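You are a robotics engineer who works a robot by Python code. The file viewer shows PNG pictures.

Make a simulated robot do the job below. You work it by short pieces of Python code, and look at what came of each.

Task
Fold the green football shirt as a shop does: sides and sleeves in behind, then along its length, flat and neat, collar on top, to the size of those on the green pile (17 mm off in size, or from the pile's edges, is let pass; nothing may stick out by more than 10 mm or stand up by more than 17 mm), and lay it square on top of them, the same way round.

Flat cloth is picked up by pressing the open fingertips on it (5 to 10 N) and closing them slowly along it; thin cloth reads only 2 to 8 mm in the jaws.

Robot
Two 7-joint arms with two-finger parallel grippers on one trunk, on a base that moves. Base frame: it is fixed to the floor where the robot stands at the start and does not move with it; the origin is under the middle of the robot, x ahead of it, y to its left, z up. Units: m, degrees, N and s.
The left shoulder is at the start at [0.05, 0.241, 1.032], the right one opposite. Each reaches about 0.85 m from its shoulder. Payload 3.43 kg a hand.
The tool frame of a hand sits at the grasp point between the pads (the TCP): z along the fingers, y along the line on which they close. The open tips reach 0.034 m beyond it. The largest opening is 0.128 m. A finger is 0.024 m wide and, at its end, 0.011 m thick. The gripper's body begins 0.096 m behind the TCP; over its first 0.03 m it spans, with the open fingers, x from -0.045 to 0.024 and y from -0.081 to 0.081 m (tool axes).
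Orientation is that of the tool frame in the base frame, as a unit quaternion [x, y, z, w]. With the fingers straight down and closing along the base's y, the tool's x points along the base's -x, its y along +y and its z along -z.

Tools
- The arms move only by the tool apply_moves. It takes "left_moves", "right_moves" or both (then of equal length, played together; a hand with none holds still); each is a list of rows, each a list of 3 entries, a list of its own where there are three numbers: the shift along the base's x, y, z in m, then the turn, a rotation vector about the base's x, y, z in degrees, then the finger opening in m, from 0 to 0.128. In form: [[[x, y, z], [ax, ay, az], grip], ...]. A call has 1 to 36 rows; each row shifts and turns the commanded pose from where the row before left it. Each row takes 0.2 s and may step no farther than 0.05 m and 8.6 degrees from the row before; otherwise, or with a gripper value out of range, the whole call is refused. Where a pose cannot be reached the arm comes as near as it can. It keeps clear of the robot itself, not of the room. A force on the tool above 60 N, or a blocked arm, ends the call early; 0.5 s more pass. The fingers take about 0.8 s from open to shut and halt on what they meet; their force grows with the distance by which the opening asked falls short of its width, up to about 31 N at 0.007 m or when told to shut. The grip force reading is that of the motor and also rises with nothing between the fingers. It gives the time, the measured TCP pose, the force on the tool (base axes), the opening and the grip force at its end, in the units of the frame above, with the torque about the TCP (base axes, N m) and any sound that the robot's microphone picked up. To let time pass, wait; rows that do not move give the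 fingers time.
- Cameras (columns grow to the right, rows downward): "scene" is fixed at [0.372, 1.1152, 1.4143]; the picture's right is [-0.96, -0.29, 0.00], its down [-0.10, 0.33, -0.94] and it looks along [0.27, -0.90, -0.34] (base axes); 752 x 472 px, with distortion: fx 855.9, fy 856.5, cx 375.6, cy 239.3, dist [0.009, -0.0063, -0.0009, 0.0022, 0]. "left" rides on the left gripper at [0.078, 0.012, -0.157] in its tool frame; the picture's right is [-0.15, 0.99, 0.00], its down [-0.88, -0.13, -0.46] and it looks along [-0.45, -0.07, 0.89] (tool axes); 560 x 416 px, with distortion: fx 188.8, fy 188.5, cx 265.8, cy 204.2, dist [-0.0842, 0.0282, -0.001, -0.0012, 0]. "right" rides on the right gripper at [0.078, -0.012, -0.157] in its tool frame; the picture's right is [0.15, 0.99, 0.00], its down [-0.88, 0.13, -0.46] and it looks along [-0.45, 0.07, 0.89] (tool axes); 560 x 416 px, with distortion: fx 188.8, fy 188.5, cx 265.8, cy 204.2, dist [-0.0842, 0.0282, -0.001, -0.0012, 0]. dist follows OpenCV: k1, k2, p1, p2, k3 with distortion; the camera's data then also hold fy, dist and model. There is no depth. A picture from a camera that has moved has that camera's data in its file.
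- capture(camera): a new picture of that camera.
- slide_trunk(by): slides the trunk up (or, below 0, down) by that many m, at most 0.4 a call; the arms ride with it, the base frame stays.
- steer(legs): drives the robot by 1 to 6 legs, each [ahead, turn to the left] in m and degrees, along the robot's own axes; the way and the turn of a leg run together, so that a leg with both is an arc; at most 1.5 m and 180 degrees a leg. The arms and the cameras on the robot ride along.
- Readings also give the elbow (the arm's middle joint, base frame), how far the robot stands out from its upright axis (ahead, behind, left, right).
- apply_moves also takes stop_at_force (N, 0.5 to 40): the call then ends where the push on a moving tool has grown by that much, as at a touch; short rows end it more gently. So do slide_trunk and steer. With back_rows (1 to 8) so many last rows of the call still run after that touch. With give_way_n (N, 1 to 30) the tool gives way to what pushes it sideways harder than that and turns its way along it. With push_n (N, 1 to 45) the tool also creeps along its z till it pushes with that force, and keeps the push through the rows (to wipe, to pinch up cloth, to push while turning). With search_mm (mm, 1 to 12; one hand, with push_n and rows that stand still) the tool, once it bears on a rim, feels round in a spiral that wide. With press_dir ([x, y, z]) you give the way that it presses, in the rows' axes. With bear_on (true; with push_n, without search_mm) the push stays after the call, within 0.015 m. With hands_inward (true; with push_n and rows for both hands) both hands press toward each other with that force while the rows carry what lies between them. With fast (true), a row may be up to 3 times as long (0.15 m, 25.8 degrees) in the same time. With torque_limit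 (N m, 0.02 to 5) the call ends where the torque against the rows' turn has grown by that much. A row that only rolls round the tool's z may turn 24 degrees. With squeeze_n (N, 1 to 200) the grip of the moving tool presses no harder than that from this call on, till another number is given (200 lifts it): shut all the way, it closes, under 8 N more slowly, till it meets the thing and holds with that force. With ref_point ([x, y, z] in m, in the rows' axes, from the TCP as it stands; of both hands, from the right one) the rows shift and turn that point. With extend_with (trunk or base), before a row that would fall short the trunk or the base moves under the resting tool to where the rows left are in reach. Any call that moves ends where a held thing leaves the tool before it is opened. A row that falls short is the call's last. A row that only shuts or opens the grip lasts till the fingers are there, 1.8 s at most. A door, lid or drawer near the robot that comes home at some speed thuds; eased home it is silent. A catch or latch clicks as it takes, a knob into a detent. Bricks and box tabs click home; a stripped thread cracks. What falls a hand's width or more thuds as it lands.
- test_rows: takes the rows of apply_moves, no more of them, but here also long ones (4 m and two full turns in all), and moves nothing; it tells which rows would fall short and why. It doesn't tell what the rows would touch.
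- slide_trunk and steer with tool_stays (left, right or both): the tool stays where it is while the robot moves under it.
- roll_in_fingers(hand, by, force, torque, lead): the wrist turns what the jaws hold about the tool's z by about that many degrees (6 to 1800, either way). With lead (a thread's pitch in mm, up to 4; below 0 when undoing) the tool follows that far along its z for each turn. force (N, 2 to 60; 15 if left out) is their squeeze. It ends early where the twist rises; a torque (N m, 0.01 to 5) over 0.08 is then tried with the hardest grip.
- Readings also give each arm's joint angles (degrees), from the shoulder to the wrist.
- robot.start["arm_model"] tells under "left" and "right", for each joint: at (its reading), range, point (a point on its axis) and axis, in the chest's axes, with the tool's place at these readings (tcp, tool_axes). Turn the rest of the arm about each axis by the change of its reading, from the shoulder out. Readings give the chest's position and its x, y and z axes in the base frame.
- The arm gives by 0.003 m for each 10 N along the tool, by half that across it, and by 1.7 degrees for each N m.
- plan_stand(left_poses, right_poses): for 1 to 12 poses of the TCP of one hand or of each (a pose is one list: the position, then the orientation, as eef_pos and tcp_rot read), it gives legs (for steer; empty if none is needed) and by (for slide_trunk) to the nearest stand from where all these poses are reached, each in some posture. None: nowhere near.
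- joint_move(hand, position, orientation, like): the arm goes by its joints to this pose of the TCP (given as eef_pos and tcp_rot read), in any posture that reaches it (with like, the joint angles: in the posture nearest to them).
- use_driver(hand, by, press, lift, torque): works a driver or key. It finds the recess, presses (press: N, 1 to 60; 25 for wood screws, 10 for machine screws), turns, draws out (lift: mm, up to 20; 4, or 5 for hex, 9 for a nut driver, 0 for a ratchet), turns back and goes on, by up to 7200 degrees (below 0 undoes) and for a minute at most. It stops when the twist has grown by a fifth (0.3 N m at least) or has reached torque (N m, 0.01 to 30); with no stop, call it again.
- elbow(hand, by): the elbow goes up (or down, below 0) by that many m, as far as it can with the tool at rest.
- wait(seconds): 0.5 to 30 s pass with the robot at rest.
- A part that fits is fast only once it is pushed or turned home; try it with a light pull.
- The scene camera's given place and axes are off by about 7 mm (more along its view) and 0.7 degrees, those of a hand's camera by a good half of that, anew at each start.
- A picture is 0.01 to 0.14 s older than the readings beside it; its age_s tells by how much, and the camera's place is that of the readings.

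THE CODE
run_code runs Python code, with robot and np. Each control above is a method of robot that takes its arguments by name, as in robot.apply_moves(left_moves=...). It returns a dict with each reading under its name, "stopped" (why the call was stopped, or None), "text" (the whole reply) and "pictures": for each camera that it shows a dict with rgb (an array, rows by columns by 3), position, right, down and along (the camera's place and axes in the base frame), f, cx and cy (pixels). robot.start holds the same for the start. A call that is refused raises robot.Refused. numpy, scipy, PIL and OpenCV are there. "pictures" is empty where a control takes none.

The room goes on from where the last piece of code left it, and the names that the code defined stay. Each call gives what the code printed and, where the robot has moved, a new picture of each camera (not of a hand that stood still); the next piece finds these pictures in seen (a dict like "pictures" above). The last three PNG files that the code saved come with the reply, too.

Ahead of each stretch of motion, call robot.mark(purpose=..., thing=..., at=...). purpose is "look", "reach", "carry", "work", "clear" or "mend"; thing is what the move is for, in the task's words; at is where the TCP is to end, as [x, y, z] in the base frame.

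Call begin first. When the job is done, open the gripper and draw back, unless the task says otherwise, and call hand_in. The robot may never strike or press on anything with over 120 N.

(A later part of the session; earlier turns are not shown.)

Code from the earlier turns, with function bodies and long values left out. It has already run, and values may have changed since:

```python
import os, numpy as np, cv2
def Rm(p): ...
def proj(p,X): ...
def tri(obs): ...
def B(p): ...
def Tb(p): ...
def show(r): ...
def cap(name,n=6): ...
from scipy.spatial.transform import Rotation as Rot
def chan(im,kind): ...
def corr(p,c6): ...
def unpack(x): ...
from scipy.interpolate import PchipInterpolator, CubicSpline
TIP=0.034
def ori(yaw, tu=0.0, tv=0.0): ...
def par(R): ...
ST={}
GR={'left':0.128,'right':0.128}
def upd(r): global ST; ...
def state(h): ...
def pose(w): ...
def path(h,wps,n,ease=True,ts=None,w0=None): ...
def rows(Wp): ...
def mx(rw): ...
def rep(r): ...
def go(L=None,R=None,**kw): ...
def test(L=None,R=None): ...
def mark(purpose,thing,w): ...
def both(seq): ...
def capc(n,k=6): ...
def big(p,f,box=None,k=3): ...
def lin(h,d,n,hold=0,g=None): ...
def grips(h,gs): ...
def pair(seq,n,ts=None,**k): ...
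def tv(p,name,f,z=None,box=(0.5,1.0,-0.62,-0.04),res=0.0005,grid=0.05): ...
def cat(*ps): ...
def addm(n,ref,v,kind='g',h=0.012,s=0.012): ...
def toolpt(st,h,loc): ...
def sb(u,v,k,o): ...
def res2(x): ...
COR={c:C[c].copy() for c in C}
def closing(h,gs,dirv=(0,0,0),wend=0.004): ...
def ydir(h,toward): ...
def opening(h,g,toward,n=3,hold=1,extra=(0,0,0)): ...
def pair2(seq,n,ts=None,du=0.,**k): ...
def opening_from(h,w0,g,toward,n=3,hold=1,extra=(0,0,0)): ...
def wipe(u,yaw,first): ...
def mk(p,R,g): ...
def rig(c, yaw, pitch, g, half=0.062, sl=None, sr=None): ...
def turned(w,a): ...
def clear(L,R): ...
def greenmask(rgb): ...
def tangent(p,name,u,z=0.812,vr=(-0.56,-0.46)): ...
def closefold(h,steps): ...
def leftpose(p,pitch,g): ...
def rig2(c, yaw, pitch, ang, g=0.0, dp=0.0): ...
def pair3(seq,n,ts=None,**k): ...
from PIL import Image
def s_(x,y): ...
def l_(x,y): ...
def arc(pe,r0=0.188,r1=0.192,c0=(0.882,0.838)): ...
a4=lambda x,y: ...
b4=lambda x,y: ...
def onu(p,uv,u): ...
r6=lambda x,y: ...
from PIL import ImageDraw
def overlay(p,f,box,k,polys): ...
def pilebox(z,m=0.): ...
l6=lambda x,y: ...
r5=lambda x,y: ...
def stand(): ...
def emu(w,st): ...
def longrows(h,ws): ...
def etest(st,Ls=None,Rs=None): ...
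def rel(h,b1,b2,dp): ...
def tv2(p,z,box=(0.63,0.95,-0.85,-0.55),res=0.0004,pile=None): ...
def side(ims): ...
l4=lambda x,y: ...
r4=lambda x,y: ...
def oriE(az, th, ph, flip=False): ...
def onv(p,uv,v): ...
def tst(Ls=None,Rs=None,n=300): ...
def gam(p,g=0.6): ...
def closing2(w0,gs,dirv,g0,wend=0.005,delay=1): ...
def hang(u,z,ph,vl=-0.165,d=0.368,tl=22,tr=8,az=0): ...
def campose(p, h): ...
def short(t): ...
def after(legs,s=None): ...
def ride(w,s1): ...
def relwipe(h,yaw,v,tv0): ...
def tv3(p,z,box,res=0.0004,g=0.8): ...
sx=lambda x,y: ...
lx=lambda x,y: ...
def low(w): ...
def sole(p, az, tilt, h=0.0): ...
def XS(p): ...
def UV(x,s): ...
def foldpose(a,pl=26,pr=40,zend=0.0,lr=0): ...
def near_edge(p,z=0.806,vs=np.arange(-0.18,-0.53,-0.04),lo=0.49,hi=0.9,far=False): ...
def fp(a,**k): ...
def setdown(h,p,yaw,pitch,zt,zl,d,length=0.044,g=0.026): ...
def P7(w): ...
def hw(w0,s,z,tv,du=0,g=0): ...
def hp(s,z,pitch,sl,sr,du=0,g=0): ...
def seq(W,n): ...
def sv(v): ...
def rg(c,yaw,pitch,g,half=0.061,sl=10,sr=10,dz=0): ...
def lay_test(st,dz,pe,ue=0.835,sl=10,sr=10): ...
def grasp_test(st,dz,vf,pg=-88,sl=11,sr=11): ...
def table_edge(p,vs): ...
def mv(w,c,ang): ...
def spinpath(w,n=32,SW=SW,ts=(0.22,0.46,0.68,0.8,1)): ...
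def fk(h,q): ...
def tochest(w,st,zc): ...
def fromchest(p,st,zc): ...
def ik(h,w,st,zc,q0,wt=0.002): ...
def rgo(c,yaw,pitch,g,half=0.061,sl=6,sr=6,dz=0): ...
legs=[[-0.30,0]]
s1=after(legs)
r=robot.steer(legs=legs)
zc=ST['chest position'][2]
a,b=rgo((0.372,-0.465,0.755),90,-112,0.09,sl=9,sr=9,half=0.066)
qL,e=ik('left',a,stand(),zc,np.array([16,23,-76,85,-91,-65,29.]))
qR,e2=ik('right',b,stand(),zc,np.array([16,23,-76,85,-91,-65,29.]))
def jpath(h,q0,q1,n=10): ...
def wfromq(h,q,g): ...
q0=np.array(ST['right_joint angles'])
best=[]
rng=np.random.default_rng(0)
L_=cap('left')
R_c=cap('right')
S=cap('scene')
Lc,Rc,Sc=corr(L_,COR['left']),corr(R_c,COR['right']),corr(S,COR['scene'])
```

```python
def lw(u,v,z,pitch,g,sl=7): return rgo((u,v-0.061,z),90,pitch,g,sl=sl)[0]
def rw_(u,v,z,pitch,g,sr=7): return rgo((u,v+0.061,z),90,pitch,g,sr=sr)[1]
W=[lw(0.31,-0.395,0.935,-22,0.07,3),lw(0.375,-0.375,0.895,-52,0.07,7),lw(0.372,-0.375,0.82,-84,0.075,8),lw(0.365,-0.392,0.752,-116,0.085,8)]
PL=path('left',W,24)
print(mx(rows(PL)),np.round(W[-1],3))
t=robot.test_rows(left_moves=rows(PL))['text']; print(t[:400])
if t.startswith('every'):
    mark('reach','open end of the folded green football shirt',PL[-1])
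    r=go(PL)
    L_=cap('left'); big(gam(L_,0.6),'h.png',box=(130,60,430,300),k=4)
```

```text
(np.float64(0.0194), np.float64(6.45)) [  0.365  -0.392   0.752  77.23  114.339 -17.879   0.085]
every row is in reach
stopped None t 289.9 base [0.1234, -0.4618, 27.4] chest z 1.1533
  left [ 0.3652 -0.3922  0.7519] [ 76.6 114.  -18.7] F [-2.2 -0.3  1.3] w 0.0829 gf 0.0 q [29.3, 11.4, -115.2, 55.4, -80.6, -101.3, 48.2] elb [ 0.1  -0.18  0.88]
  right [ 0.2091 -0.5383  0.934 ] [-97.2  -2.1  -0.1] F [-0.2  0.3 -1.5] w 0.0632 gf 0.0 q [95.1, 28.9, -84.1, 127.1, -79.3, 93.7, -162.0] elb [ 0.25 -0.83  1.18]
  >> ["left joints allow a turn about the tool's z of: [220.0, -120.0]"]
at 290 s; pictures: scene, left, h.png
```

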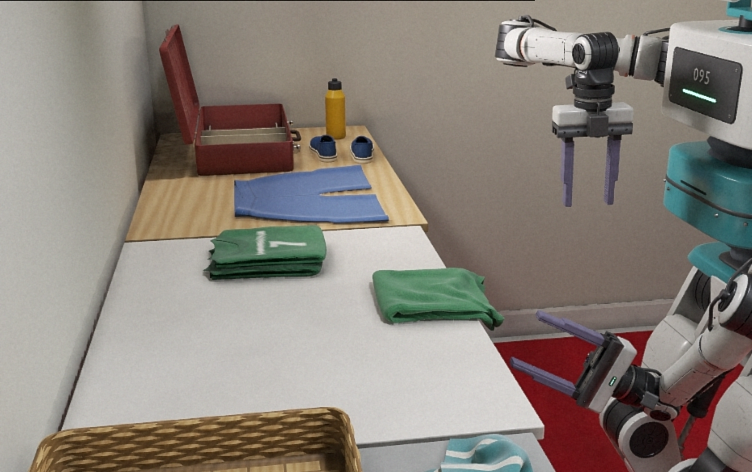

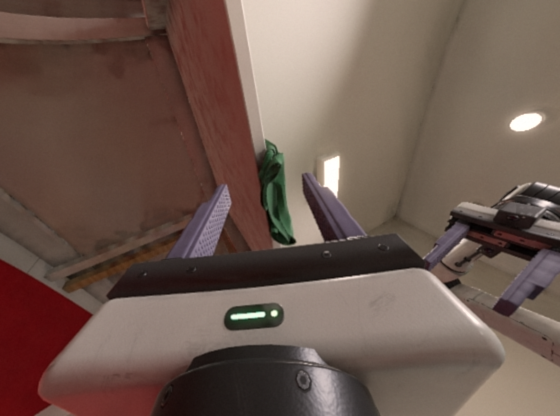

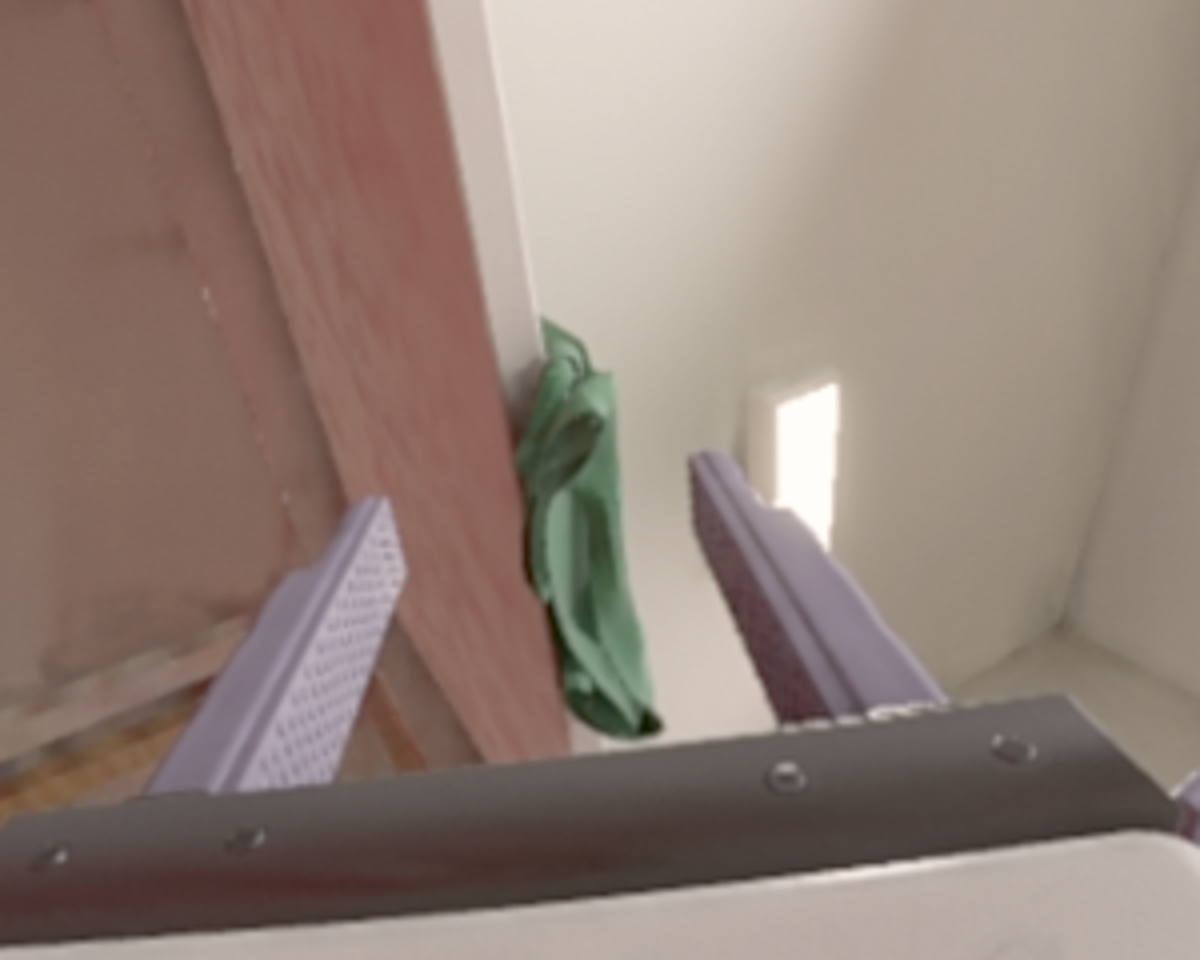

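```python
qT=[39,58,-84,120,-79,-45,0]
wT=wfromq('right',qT,GR['right']); print(np.round(wT,3)); jpath('right',ST['right_joint angles'],qT,5)
p7=P7(wT)
mark('reach','open end of the folded green football shirt',rw_(0.365,-0.525,0.752,-116,0.085,8))
try:
    r=robot.joint_move(hand='right',position=p7[:3],orientation=p7[3:],like=[float(x) for x in qT]); upd(r); rep(r)
except robot.Refused as e: print('refused',e)
```

```text
[  0.429  -0.55    0.958 -17.651  83.117  56.153   0.064]
0.0 tip [ 0.21 -0.53  0.93] wrist [ 0.22 -0.53  1.2 ] elb [ 0.26 -0.83  1.18]
0.2 tip [ 0.19 -0.43  0.92] wrist [ 0.25 -0.56  1.15] elb [ 0.24 -0.86  1.13]
0.4 tip [ 0.21 -0.37  0.95] wrist [ 0.26 -0.59  1.09] elb [ 0.22 -0.89  1.08]
0.6 tip [ 0.29 -0.36  0.98] wrist [ 0.26 -0.62  1.03] elb [ 0.18 -0.91  1.05]
0.8 tip [ 0.38 -0.42  0.98] wrist [ 0.24 -0.66  0.96] elb [ 0.14 -0.94  1.02]
1.0 tip [ 0.43 -0.55  0.96] wrist [ 0.21 -0.7   0.91] elb [ 0.1  -0.96  1.01]
refused it found no way there; nothing moved
at 290 s; pictures: scene
```

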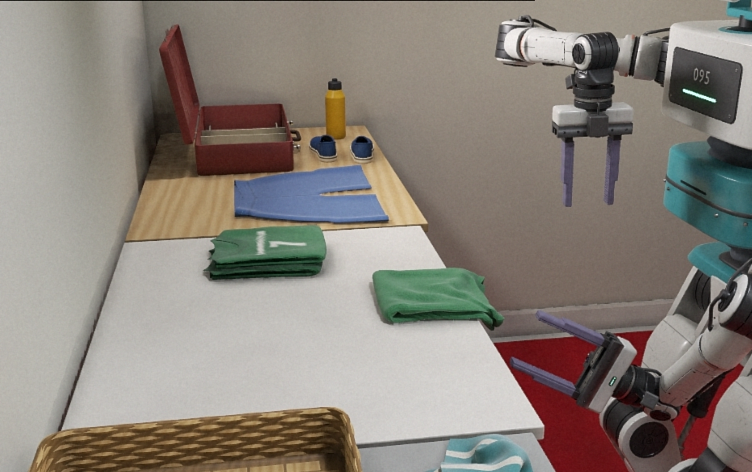

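```python
q0=np.array(ST['right_joint angles']); best=[]
rng=np.random.default_rng(1)
bT=rw_(0.365,-0.525,0.752,-116,0.085,8)
for i in range(4000):
    q=np.array([rng.uniform(20,80),rng.uniform(25,80),rng.uniform(-125,-60),rng.uniform(70,130),rng.uniform(-110,-20),rng.uniform(-40,-22),rng.uniform(-50,20)])
    w=wfromq('right',q,0.063)
    if w[2]<0.91 or w[2]>1.0 or w[0]>0.45: continue
    tt=np.linspace(0,1,9); Ws=np.array([wfromq('right',q0*(1-t)+q*t,0.063) for t in tt])
    if Ws[:,2].min()<0.895: continue
    T_=np.array([Tb(pose(x)[0]) for x in Ws]); bul=np.linalg.norm(T_-(T_[0]+np.outer(tt,T_[-1]-T_[0])),axis=1).max()
    rot=np.degrees((ori(*w[3:6]).inv()*ori(*bT[3:6])).magnitude())
    best.append((round(bul,3),round(rot),np.round(np.linalg.norm(w[:3]-bT[:3]),2),np.round(q),np.round(w[:3],2)))
best.sort(key=lambda x:x[0]+x[1]/2000)
for x in best[:10]: print(x)
```

```text
(np.float64(0.093), 80, np.float64(0.24), array([  72.,   60., -115.,  129.,  -96.,  -28.,   -9.]), array([ 0.3 , -0.45,  0.97]))
(np.float64(0.084), 99, np.float64(0.23), array([  66.,   53., -106.,  120., -109.,  -22.,  -20.]), array([ 0.32, -0.42,  0.95]))
(np.float64(0.086), 96, np.float64(0.34), array([  71.,   37., -114.,  125.,  -96.,  -26.,  -28.]), array([ 0.21, -0.32,  0.98]))
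(np.float64(0.088), 92, np.float64(0.24), array([  79.,   43., -113.,  110.,  -95.,  -22.,  -10.]), array([ 0.4 , -0.39,  0.95]))
(np.float64(0.093), 82, np.float64(0.28), array([  75.,   30., -117.,  110.,  -84.,  -30.,   -5.]), array([ 0.32, -0.31,  0.93]))
(np.float64(0.101), 71, np.float64(0.22), array([  73.,   57., -109.,  120.,  -88.,  -24.,    4.]), array([ 0.39, -0.46,  0.97]))
(np.float64(0.097), 80, np.float64(0.32), array([  72.,   37., -110.,  121.,  -81.,  -26.,  -13.]), array([ 0.29, -0.32,  0.98]))
(np.float64(0.08), 116, np.float64(0.31), array([  77.,   41., -115.,  122., -110.,  -24.,  -38.]), array([ 0.24, -0.35,  0.98]))
(np.float64(0.099), 78, np.float64(0.33), array([  62.,   32., -104.,  115.,  -85.,  -27.,  -18.]), array([ 0.28, -0.3 ,  0.97]))
(np.float64(0.096), 86, np.float64(0.24), array([  60.,   59., -103.,  127., -101.,  -26.,  -21.]), array([ 0.31, -0.44,  0.97]))
at 290 s; pictures: none, as the robot has not moved
```

```python
for qT in ([73,57,-109,120,-88,-28,4],[72,60,-115,129,-96,-28,-9],[79,43,-113,110,-95,-26,-10],[66,53,-106,120,-109,-24,-20]):
    wT=wfromq('right',qT,GR['right']); p7=P7(wT)
    try:
        r=robot.joint_move(hand='right',position=p7[:3],orientation=p7[3:],like=[float(x) for x in qT]); upd(r); rep(r); break
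    except robot.Refused as e: print(qT,'refused',e)
```

```text
stopped None t 293.6 base [0.1234, -0.4618, 27.4] chest z 1.1532
  left [ 0.3655 -0.3918  0.7514] [ 76.6 114.  -18.7] F [-1.4  0.  -0.4] w 0.0829 gf 0.1 q [29.1, 11.5, -114.8, 55.3, -80.9, -101.0, 48.3] elb [ 0.1  -0.18  0.88]
  right [ 0.3946 -0.4668  0.9771] [29.5 46.9 79.3] F [-2.5  1.8 -1.5] w 0.0632 gf 0.1 q [68.6, 56.9, -103.6, 119.6, -88.8, -25.4, 3.5] elb [ 0.15 -0.96  1.08]
at 294 s; pictures: scene, right
```

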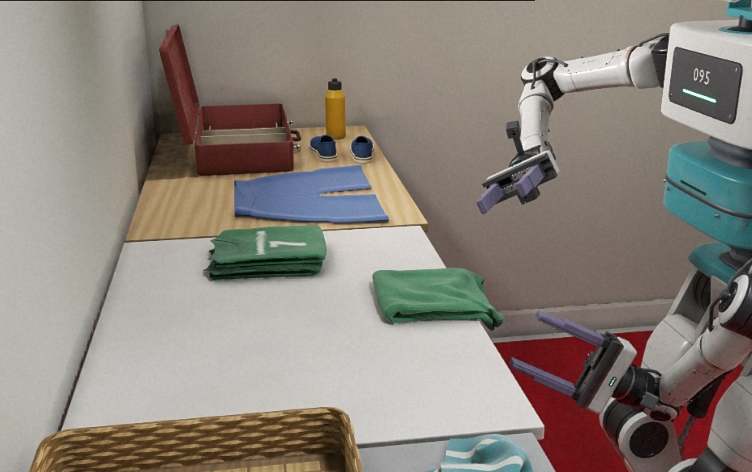

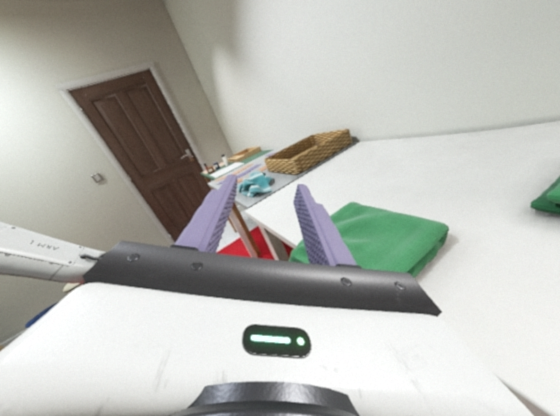

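```python
from scipy.spatial.transform import Slerp
def spath(h,wps,n,w0=None,ts=None,ease=True):
    w0=state(h) if w0 is None else np.array(w0,float)
    W=np.array([w0]+list(wps)); Rs=Rot.concatenate([ori(*w[3:6]) for w in W])
    if ts is None:
        d=np.linalg.norm(np.diff(W[:,:3],axis=0),axis=1)+1e-4+0.001*np.degrees((Rs[1:]*Rs[:-1].inv()).magnitude()); ts=np.r_[0,np.cumsum(d)]/d.sum()
    else: ts=np.r_[0,ts]/ts[-1]
    f=PchipInterpolator(ts,W[:,[0,1,2,6]],axis=0); sl=Slerp(ts,Rs); t=np.linspace(0,1,n+1)
    if ease:
        a=min(0.35,2.5/n); tt=np.linspace(0,1,2001); v=np.minimum(1,np.minimum(tt,1-tt)/a); s=np.cumsum(v); s=(s-s[0])/(s[-1]-s[0]); t=np.interp(t,tt,s)
    t=np.clip(t,0,1)
    return np.array([mk(x[:3],R_,x[3]) for x,R_ in zip(f(t),sl(t))])
bT=rw_(0.365,-0.527,0.752,-116,0.085,8)
sl_=Slerp([0,1],Rot.concatenate([ori(*state('right')[3:6]),ori(*bT[3:6])]))
W=[mk((0.385,-0.515,0.905),sl_(0.36),0.07),mk((0.366,-0.545,0.825),sl_(0.72),0.08),bT]
PR=spath('right',W,18)
print(mx(rows(PR)),clear([state('left')]*len(PR),PR))
t=robot.test_rows(right_moves=rows(PR))['text']; print(t[:400])
if t.startswith('every'):
    mark('reach','open end of the folded green football shirt',PR[-1])
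    r=go(None,PR)
    L_=cap('left'); R_c=cap('right'); S=cap('scene')
    side([Image.fromarray(gam(L_,0.55)['rgb'][120:270,210:340]).resize((910,1050),Image.BICUBIC),Image.fromarray(gam(R_c,0.55)['rgb'][120:270,195:325]).resize((910,1050),Image.BICUBIC)]).save('h.png')
```

```text
(np.float64(0.0173), np.float64(4.49)) 0.07911629609906855
every row is in reach
stopped None t 297.7 base [0.1234, -0.4618, 27.4] chest z 1.152
  left [ 0.3655 -0.3917  0.7515] [ 76.6 114.  -18.7] F [-1.4 -0.4  0. ] w 0.0829 gf 0.1 q [29.3, 11.7, -114.8, 55.8, -80.9, -101.1, 48.1] elb [ 0.1  -0.18  0.88]
  right [ 0.3645 -0.5267  0.7517] [-77.2 114.2  18.1] F [-2.7  1.1 -0.9] w 0.084 gf 0.0 q [20.7, 12.0, -97.9, 55.1, -93.6, -95.9, 45.3] elb [ 0.08 -0.75  0.86]
  >> ["right joints allow a turn about the tool's z of: [120.0, -220.0]"]
at 298 s; pictures: scene, right, h.png
```

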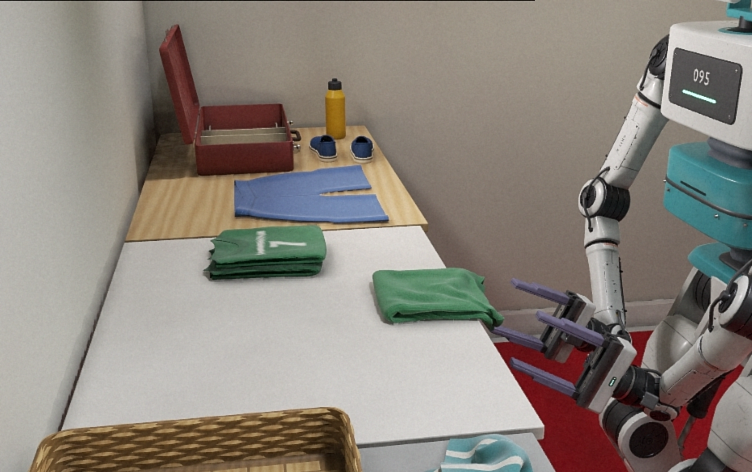

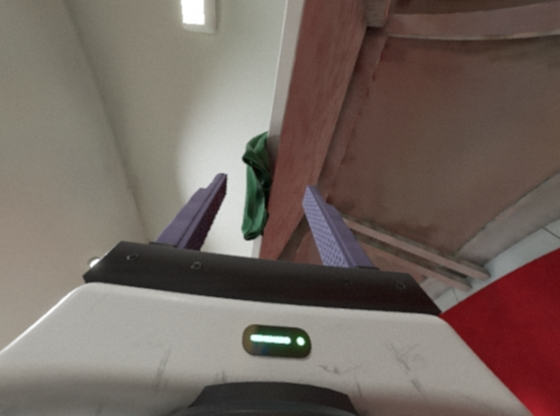

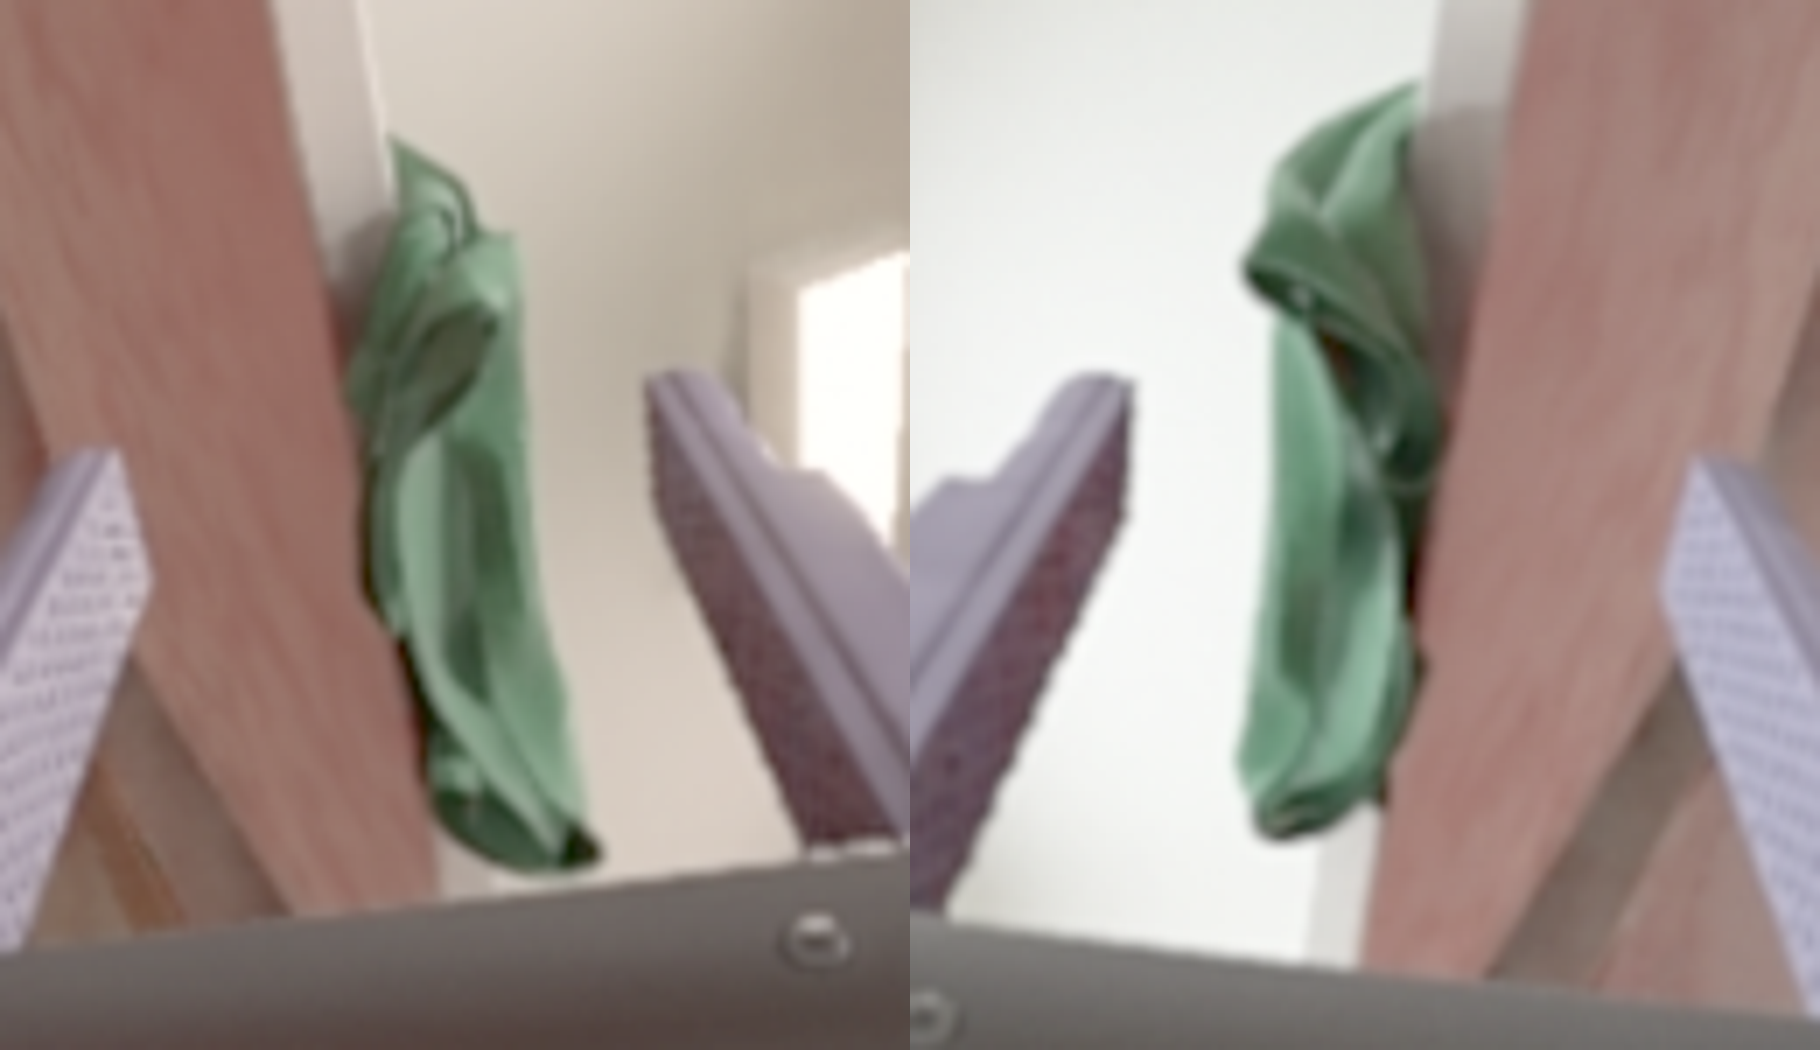

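```python
Lc,Rc,Sc=corr(L_,COR['left']),corr(R_c,COR['right']),corr(S,COR['scene'])
def lp(x,y): return (210+x/7-0.43,120+y/7-0.43)
def rp(x,y): return (195+(x-910)/7-0.43,120+y/7-0.43)
for nm,a,b in [('L hem corner',(495,320),(1265,822)),('R hem corner',(600,850),(1247,268)),('R flap low',(432,790),(1420,490)),('L flap end',(392,628),(1425,660)),('L neck?',(350,400),(1385,795))]:
    X,e=tri([(Lc,lp(*a)),(Rc,rp(*b))]); print(nm,np.round(Tb(X),4),e)
for nm,p,px in [('top L',Lc,lp(385,130)),('bot L',Lc,lp(300,180)),('top R',Rc,rp(1428,80)),('bot R',Rc,rp(1510,150)),('cloth L at edge',Lc,lp(392,200)),('cloth R at edge',Rc,rp(1414,130))]:
    print(nm,onu(p,np.array(px,float),0.4495))
def frontview(p,u,box=(-0.58,-0.35,0.73,0.85),res=0.00025):
    vs=np.arange(box[1],box[0],-res); zs=np.arange(box[3],box[2],-res); Z,V=np.meshgrid(zs,vs,indexing='ij')
    uv=proj(p,B(np.c_[np.full(V.size,u),V.ravel(),Z.ravel()])).astype(np.float32).reshape(V.shape+(2,))
    im=Image.fromarray(cv2.remap(np.ascontiguousarray(gam(p,0.55)['rgb']),uv[...,0],uv[...,1],cv2.INTER_CUBIC)); d=ImageDraw.Draw(im)
    for v in np.arange(-0.58,-0.35,0.02): x=(box[1]-v)/res; d.line([(x,0),(x,im.height)],fill=(255,255,0)); d.text((x+2,2),'%.2f'%v,fill=(255,0,255))
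    for z in np.arange(0.74,0.85,0.02): y=(box[3]-z)/res; d.line([(0,y),(im.width,y)],fill=(255,255,0)); d.text((2,y+2),'%.2f'%z,fill=(255,0,255))
    return im
a,b=frontview(Lc,0.425),frontview(Rc,0.425); W_=Image.new('RGB',(a.width,2*a.height)); W_.paste(a,(0,0)); W_.paste(b,(0,a.height)); W_.save('f.png')
```

```text
L hem corner [ 0.4058 -0.3918  0.795 ] [array([-0.6,  0.1]), array([-0.5, -0. ])]
R hem corner [ 0.3949 -0.537   0.8038] [array([ 0.1, -0. ]), array([0.1, 0. ])]
R flap low [ 0.404  -0.5006  0.7661] [array([ 0.6, -0.1]), array([0.8, 0.1])]
L flap end [ 0.4108 -0.456   0.7638] [array([-0.8,  0.2]), array([-0.8, -0.2])]
L neck? [ 0.4195 -0.4051  0.7689] [array([ 0.3, -0. ]), array([0.2, 0. ])]
top L [ 0.4495 -0.3643  0.7985]
bot L [ 0.4495 -0.3692  0.7779]
top R [ 0.4495 -0.5629  0.799 ]
bot R [ 0.4495 -0.5539  0.779 ]
cloth L at edge [ 0.4495 -0.3792  0.7977]
cloth R at edge [ 0.4495 -0.5524  0.8005]
at 298 s; pictures: f.png
```

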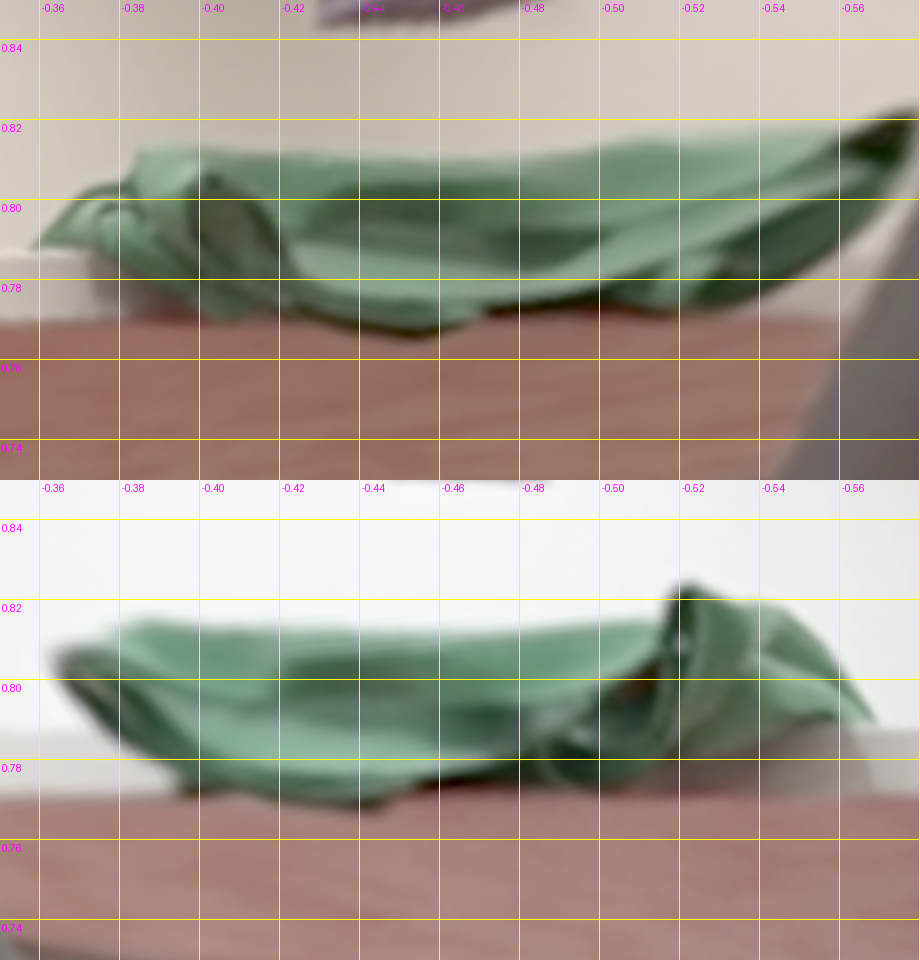

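```python
PG=-120; dd=np.array([0.866,0,0.5]); nn=np.array([-0.5,0,0.866]); vl,vr=-0.398,-0.524
def gp(pad_u,pad_z,g,sp=5,pg=PG):
    c=np.array([pad_u,0,pad_z])+nn*g/2
    return lw(c[0],vl,c[2],pg,g,sp),rw_(c[0],vr,c[2],pg,g,sp)
A=[gp(0.420,0.750,0.074,6,-119),gp(0.4415,0.770,0.07),gp(0.4425,0.7955,0.07)]
PL=spath('left',[x[0] for x in A],13,ts=[0.36,0.68,1]); PR=spath('right',[x[1] for x in A],13,ts=[0.36,0.68,1])
print(mx(rows(PL)),clear(PL,PR))
t=robot.test_rows(left_moves=rows(PL),right_moves=rows(PR))['text']; print(t[:400])
if t.startswith('every'):
    mark('reach','open end of the folded green football shirt',PL[-1])
    r=go(PL,PR)
    L_=cap('left'); R_c=cap('right'); S=cap('scene')
    side([Image.fromarray(gam(L_,0.55)['rgb'][120:270,200:330]).resize((910,1050),Image.BICUBIC),Image.fromarray(gam(R_c,0.55)['rgb'][120:270,205:335]).resize((910,1050),Image.BICUBIC)]).save('h.png')
    big(gam(S,0.7),'s.png',box=(400,240,560,380),k=6)
```

```text
(np.float64(0.0127), np.float64(1.05)) 0.055018191493766966
every row is in reach
stopped None t 300.8 base [0.1234, -0.4618, 27.3] chest z 1.1529
  left [ 0.4251 -0.398   0.826 ] [ 81.6 119.4 -11.7] F [-2.4 -1.6  0. ] w 0.0692 gf 0.0 q [37.3, 13.0, -109.8, 63.6, -79.8, -98.1, 42.3] elb [ 0.13 -0.17  0.9 ]
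  right [ 0.4256 -0.524   0.8257] [-80.8 119.   12.5] F [-4.3  1.5 -1.4] w 0.0692 gf 0.1 q [28.9, 14.7, -94.9, 64.8, -90.7, -92.2, 38.7] elb [ 0.12 -0.77  0.88]
  >> ["left joints allow a turn about the tool's z of: [220.0, -130.0]", "right joints allow a turn about the tool's z of: [130.0, -210.0]"]
at 301 s; pictures: scene, right, left, h.png, s.png
```

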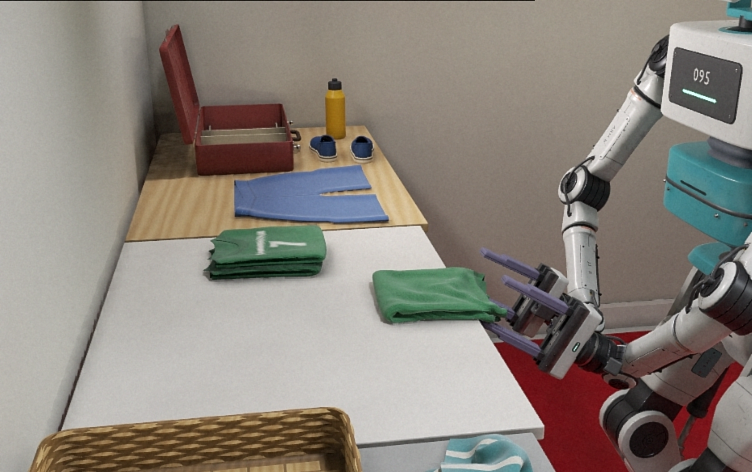

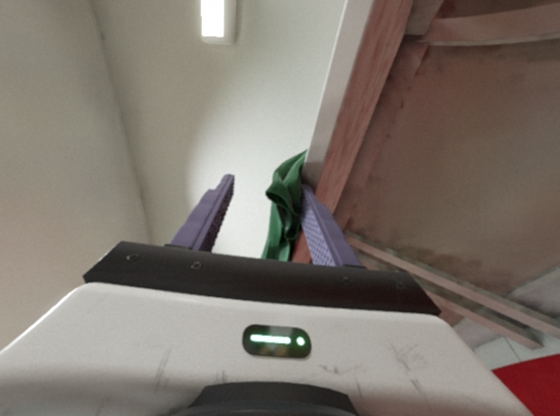

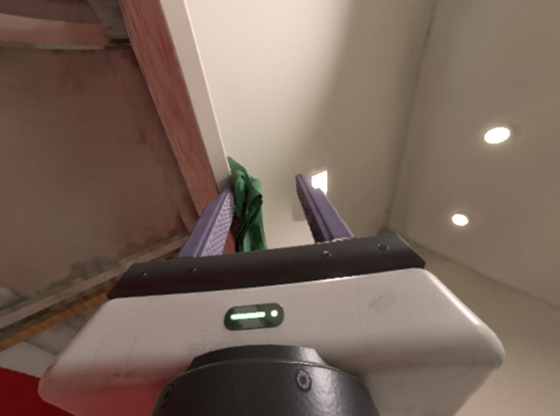

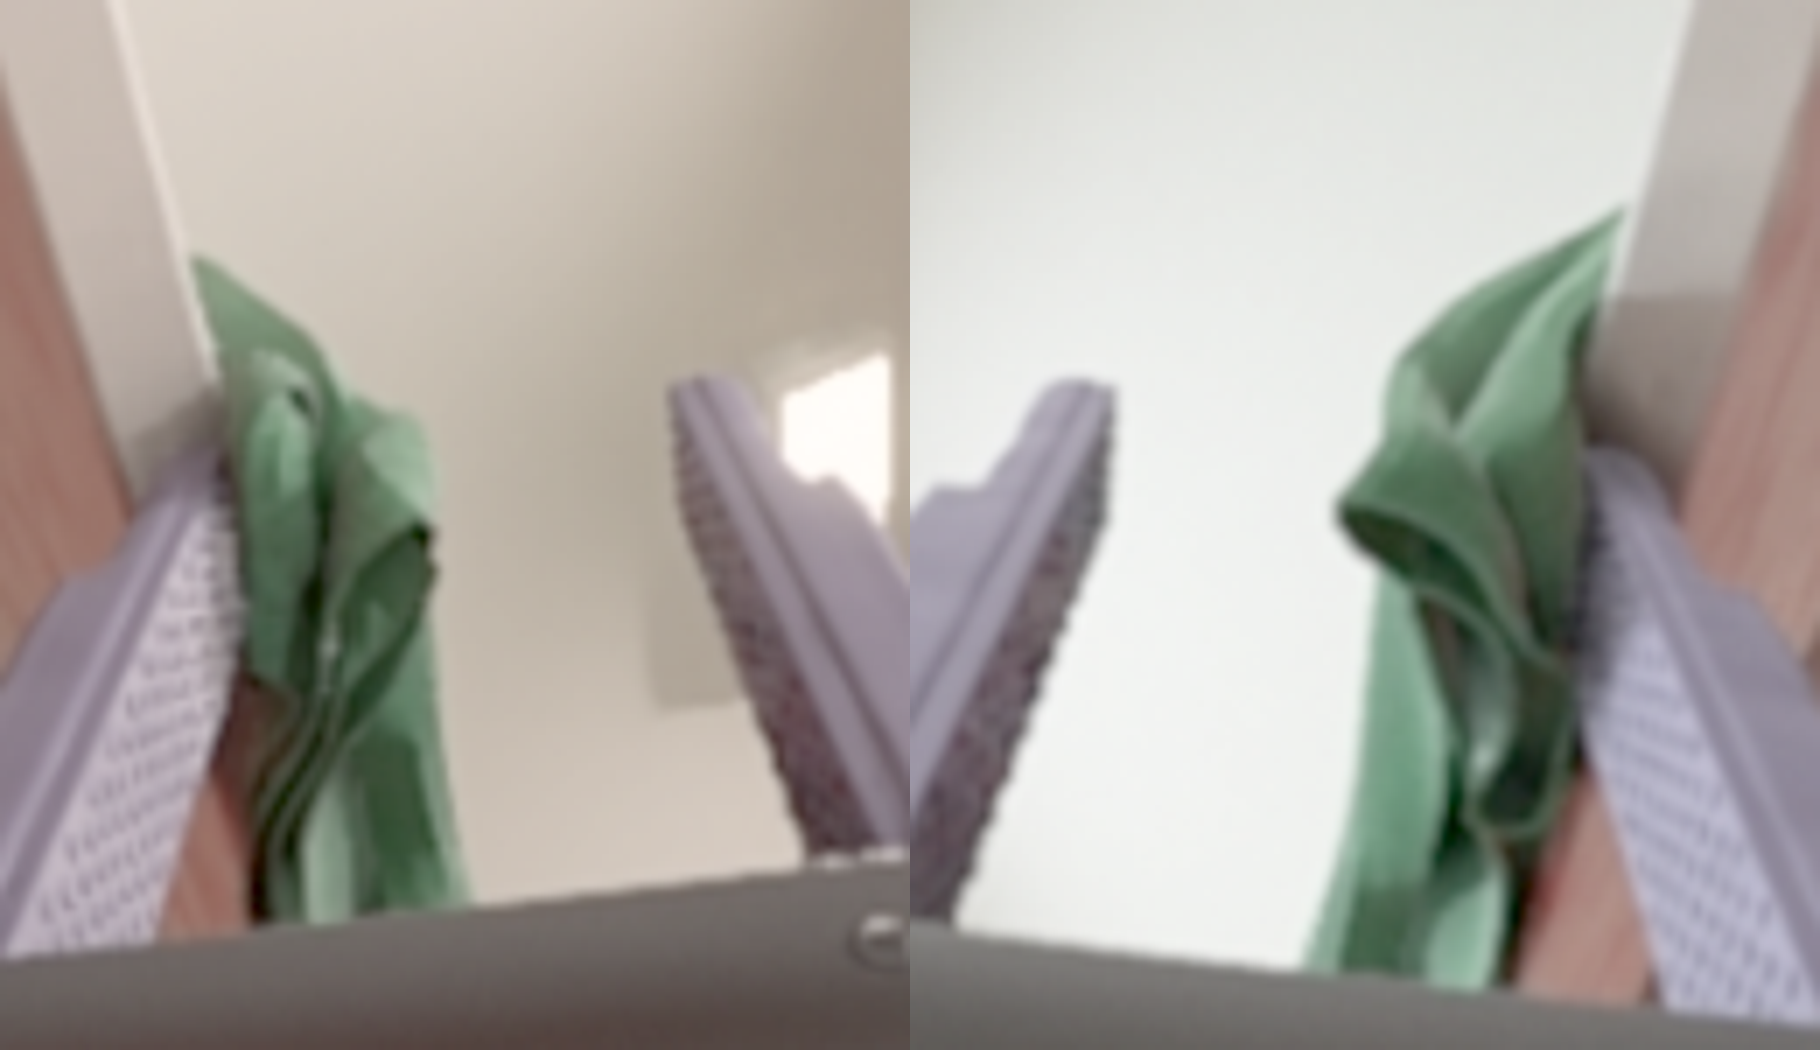

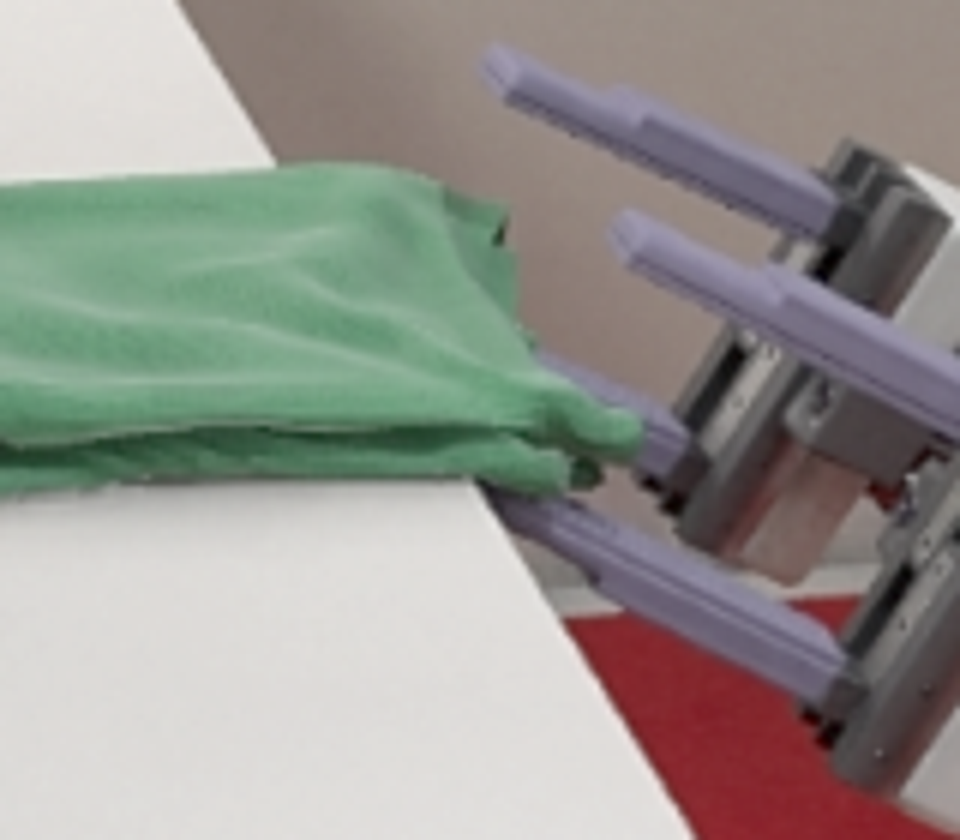

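```python
Lc,Rc,Sc=corr(L_,COR['left']),corr(R_c,COR['right']),corr(S,COR['scene'])
def lp(x,y): return (200+x/7-0.43,120+y/7-0.43)
def rp(x,y): return (205+(x-910)/7-0.43,120+y/7-0.43)
def sp(x,y): return (400+x/6-0.42,240+y/6-0.42)
for nm,obs in [('R hem corner',[(Rc,rp(1340,515)),(Sc,sp(507,208))]),('L hem corner',[(Lc,lp(434,535)),(Sc,sp(642,420))]),('L shoulder',[(Lc,lp(290,400)),(Sc,sp(565,458))]),('L neck',[(Lc,lp(255,672)),(Sc,sp(598,480))]),('L upper tip',[(Lc,lp(672,385)),(Sc,sp(622,262))]),('R upper tip',[(Rc,rp(1113,392)),(Sc,sp(482,68))])]:
    X,e=tri(obs); print(nm,np.round(Tb(X),4),e)
```

```text
R hem corner [ 0.3987 -0.534   0.8115] [array([1.2, 0.7]), array([ 0.1, -0.7])]
L hem corner [ 0.4011 -0.39    0.8082] [array([-1.1, -0.1]), array([ 0.3, -0.5])]
L shoulder [ 0.4277 -0.3763  0.8034] [array([0.8, 0.1]), array([-0.2,  0.5])]
L neck [ 0.4086 -0.4047  0.782 ] [array([0.5, 0. ]), array([-0.1,  0.3])]
L upper tip [ 0.41   -0.3872  0.8572] [array([-1. , -0.1]), array([ 0.4, -0.5])]
R upper tip [ 0.4084 -0.5327  0.8573] [array([0.9, 0.3]), array([ 0.3, -0.5])]
at 301 s; pictures: none, as the robot has not moved
```

```python
gs=[0.060,0.050,0.041,0.033,0.026,0.020,0.015,0,0,0,0]
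dirv=-nn*np.array([0.9,1,1])
PL=closing2(state('left'),gs,dirv,0.07,wend=0.011); PR=closing2(state('right'),gs,dirv,0.07,wend=0.012)
mark('reach','open end of the folded green football shirt',PL[-1])
r=go(PL,PR)
L_=cap('left'); R_c=cap('right'); S=cap('scene')
side([Image.fromarray(gam(L_,0.55)['rgb'][120:270,200:330]).resize((910,1050),Image.BICUBIC),Image.fromarray(gam(R_c,0.55)['rgb'][120:270,205:335]).resize((910,1050),Image.BICUBIC)]).save('h.png')
big(gam(S,0.7),'s.png',box=(360,240,560,380),k=6)
```

```text
stopped None t 303.6 base [0.1234, -0.4618, 27.4] chest z 1.1529
  left [ 0.4383 -0.3981  0.8007] [ 81.6 119.3 -11.9] F [-2.2  0.4  2.3] w 0.0068 gf 13.7 q [35.1, 8.3, -109.0, 51.6, -79.5, -96.7, 49.3] elb [ 0.13 -0.2   0.9 ]
  right [ 0.4381 -0.5235  0.8008] [-81.2 119.2  12.4] F [-5.4  0.9 -1.6] w 0.007 gf 14.0 q [28.3, 9.6, -94.5, 52.5, -90.9, -92.5, 46.0] elb [ 0.12 -0.74  0.88]
  >> ["left joints allow a turn about the tool's z of: [220.0, -120.0]", "right joints allow a turn about the tool's z of: [120.0, -210.0]"]
at 305 s; pictures: scene, right, left, h.png, s.png
```

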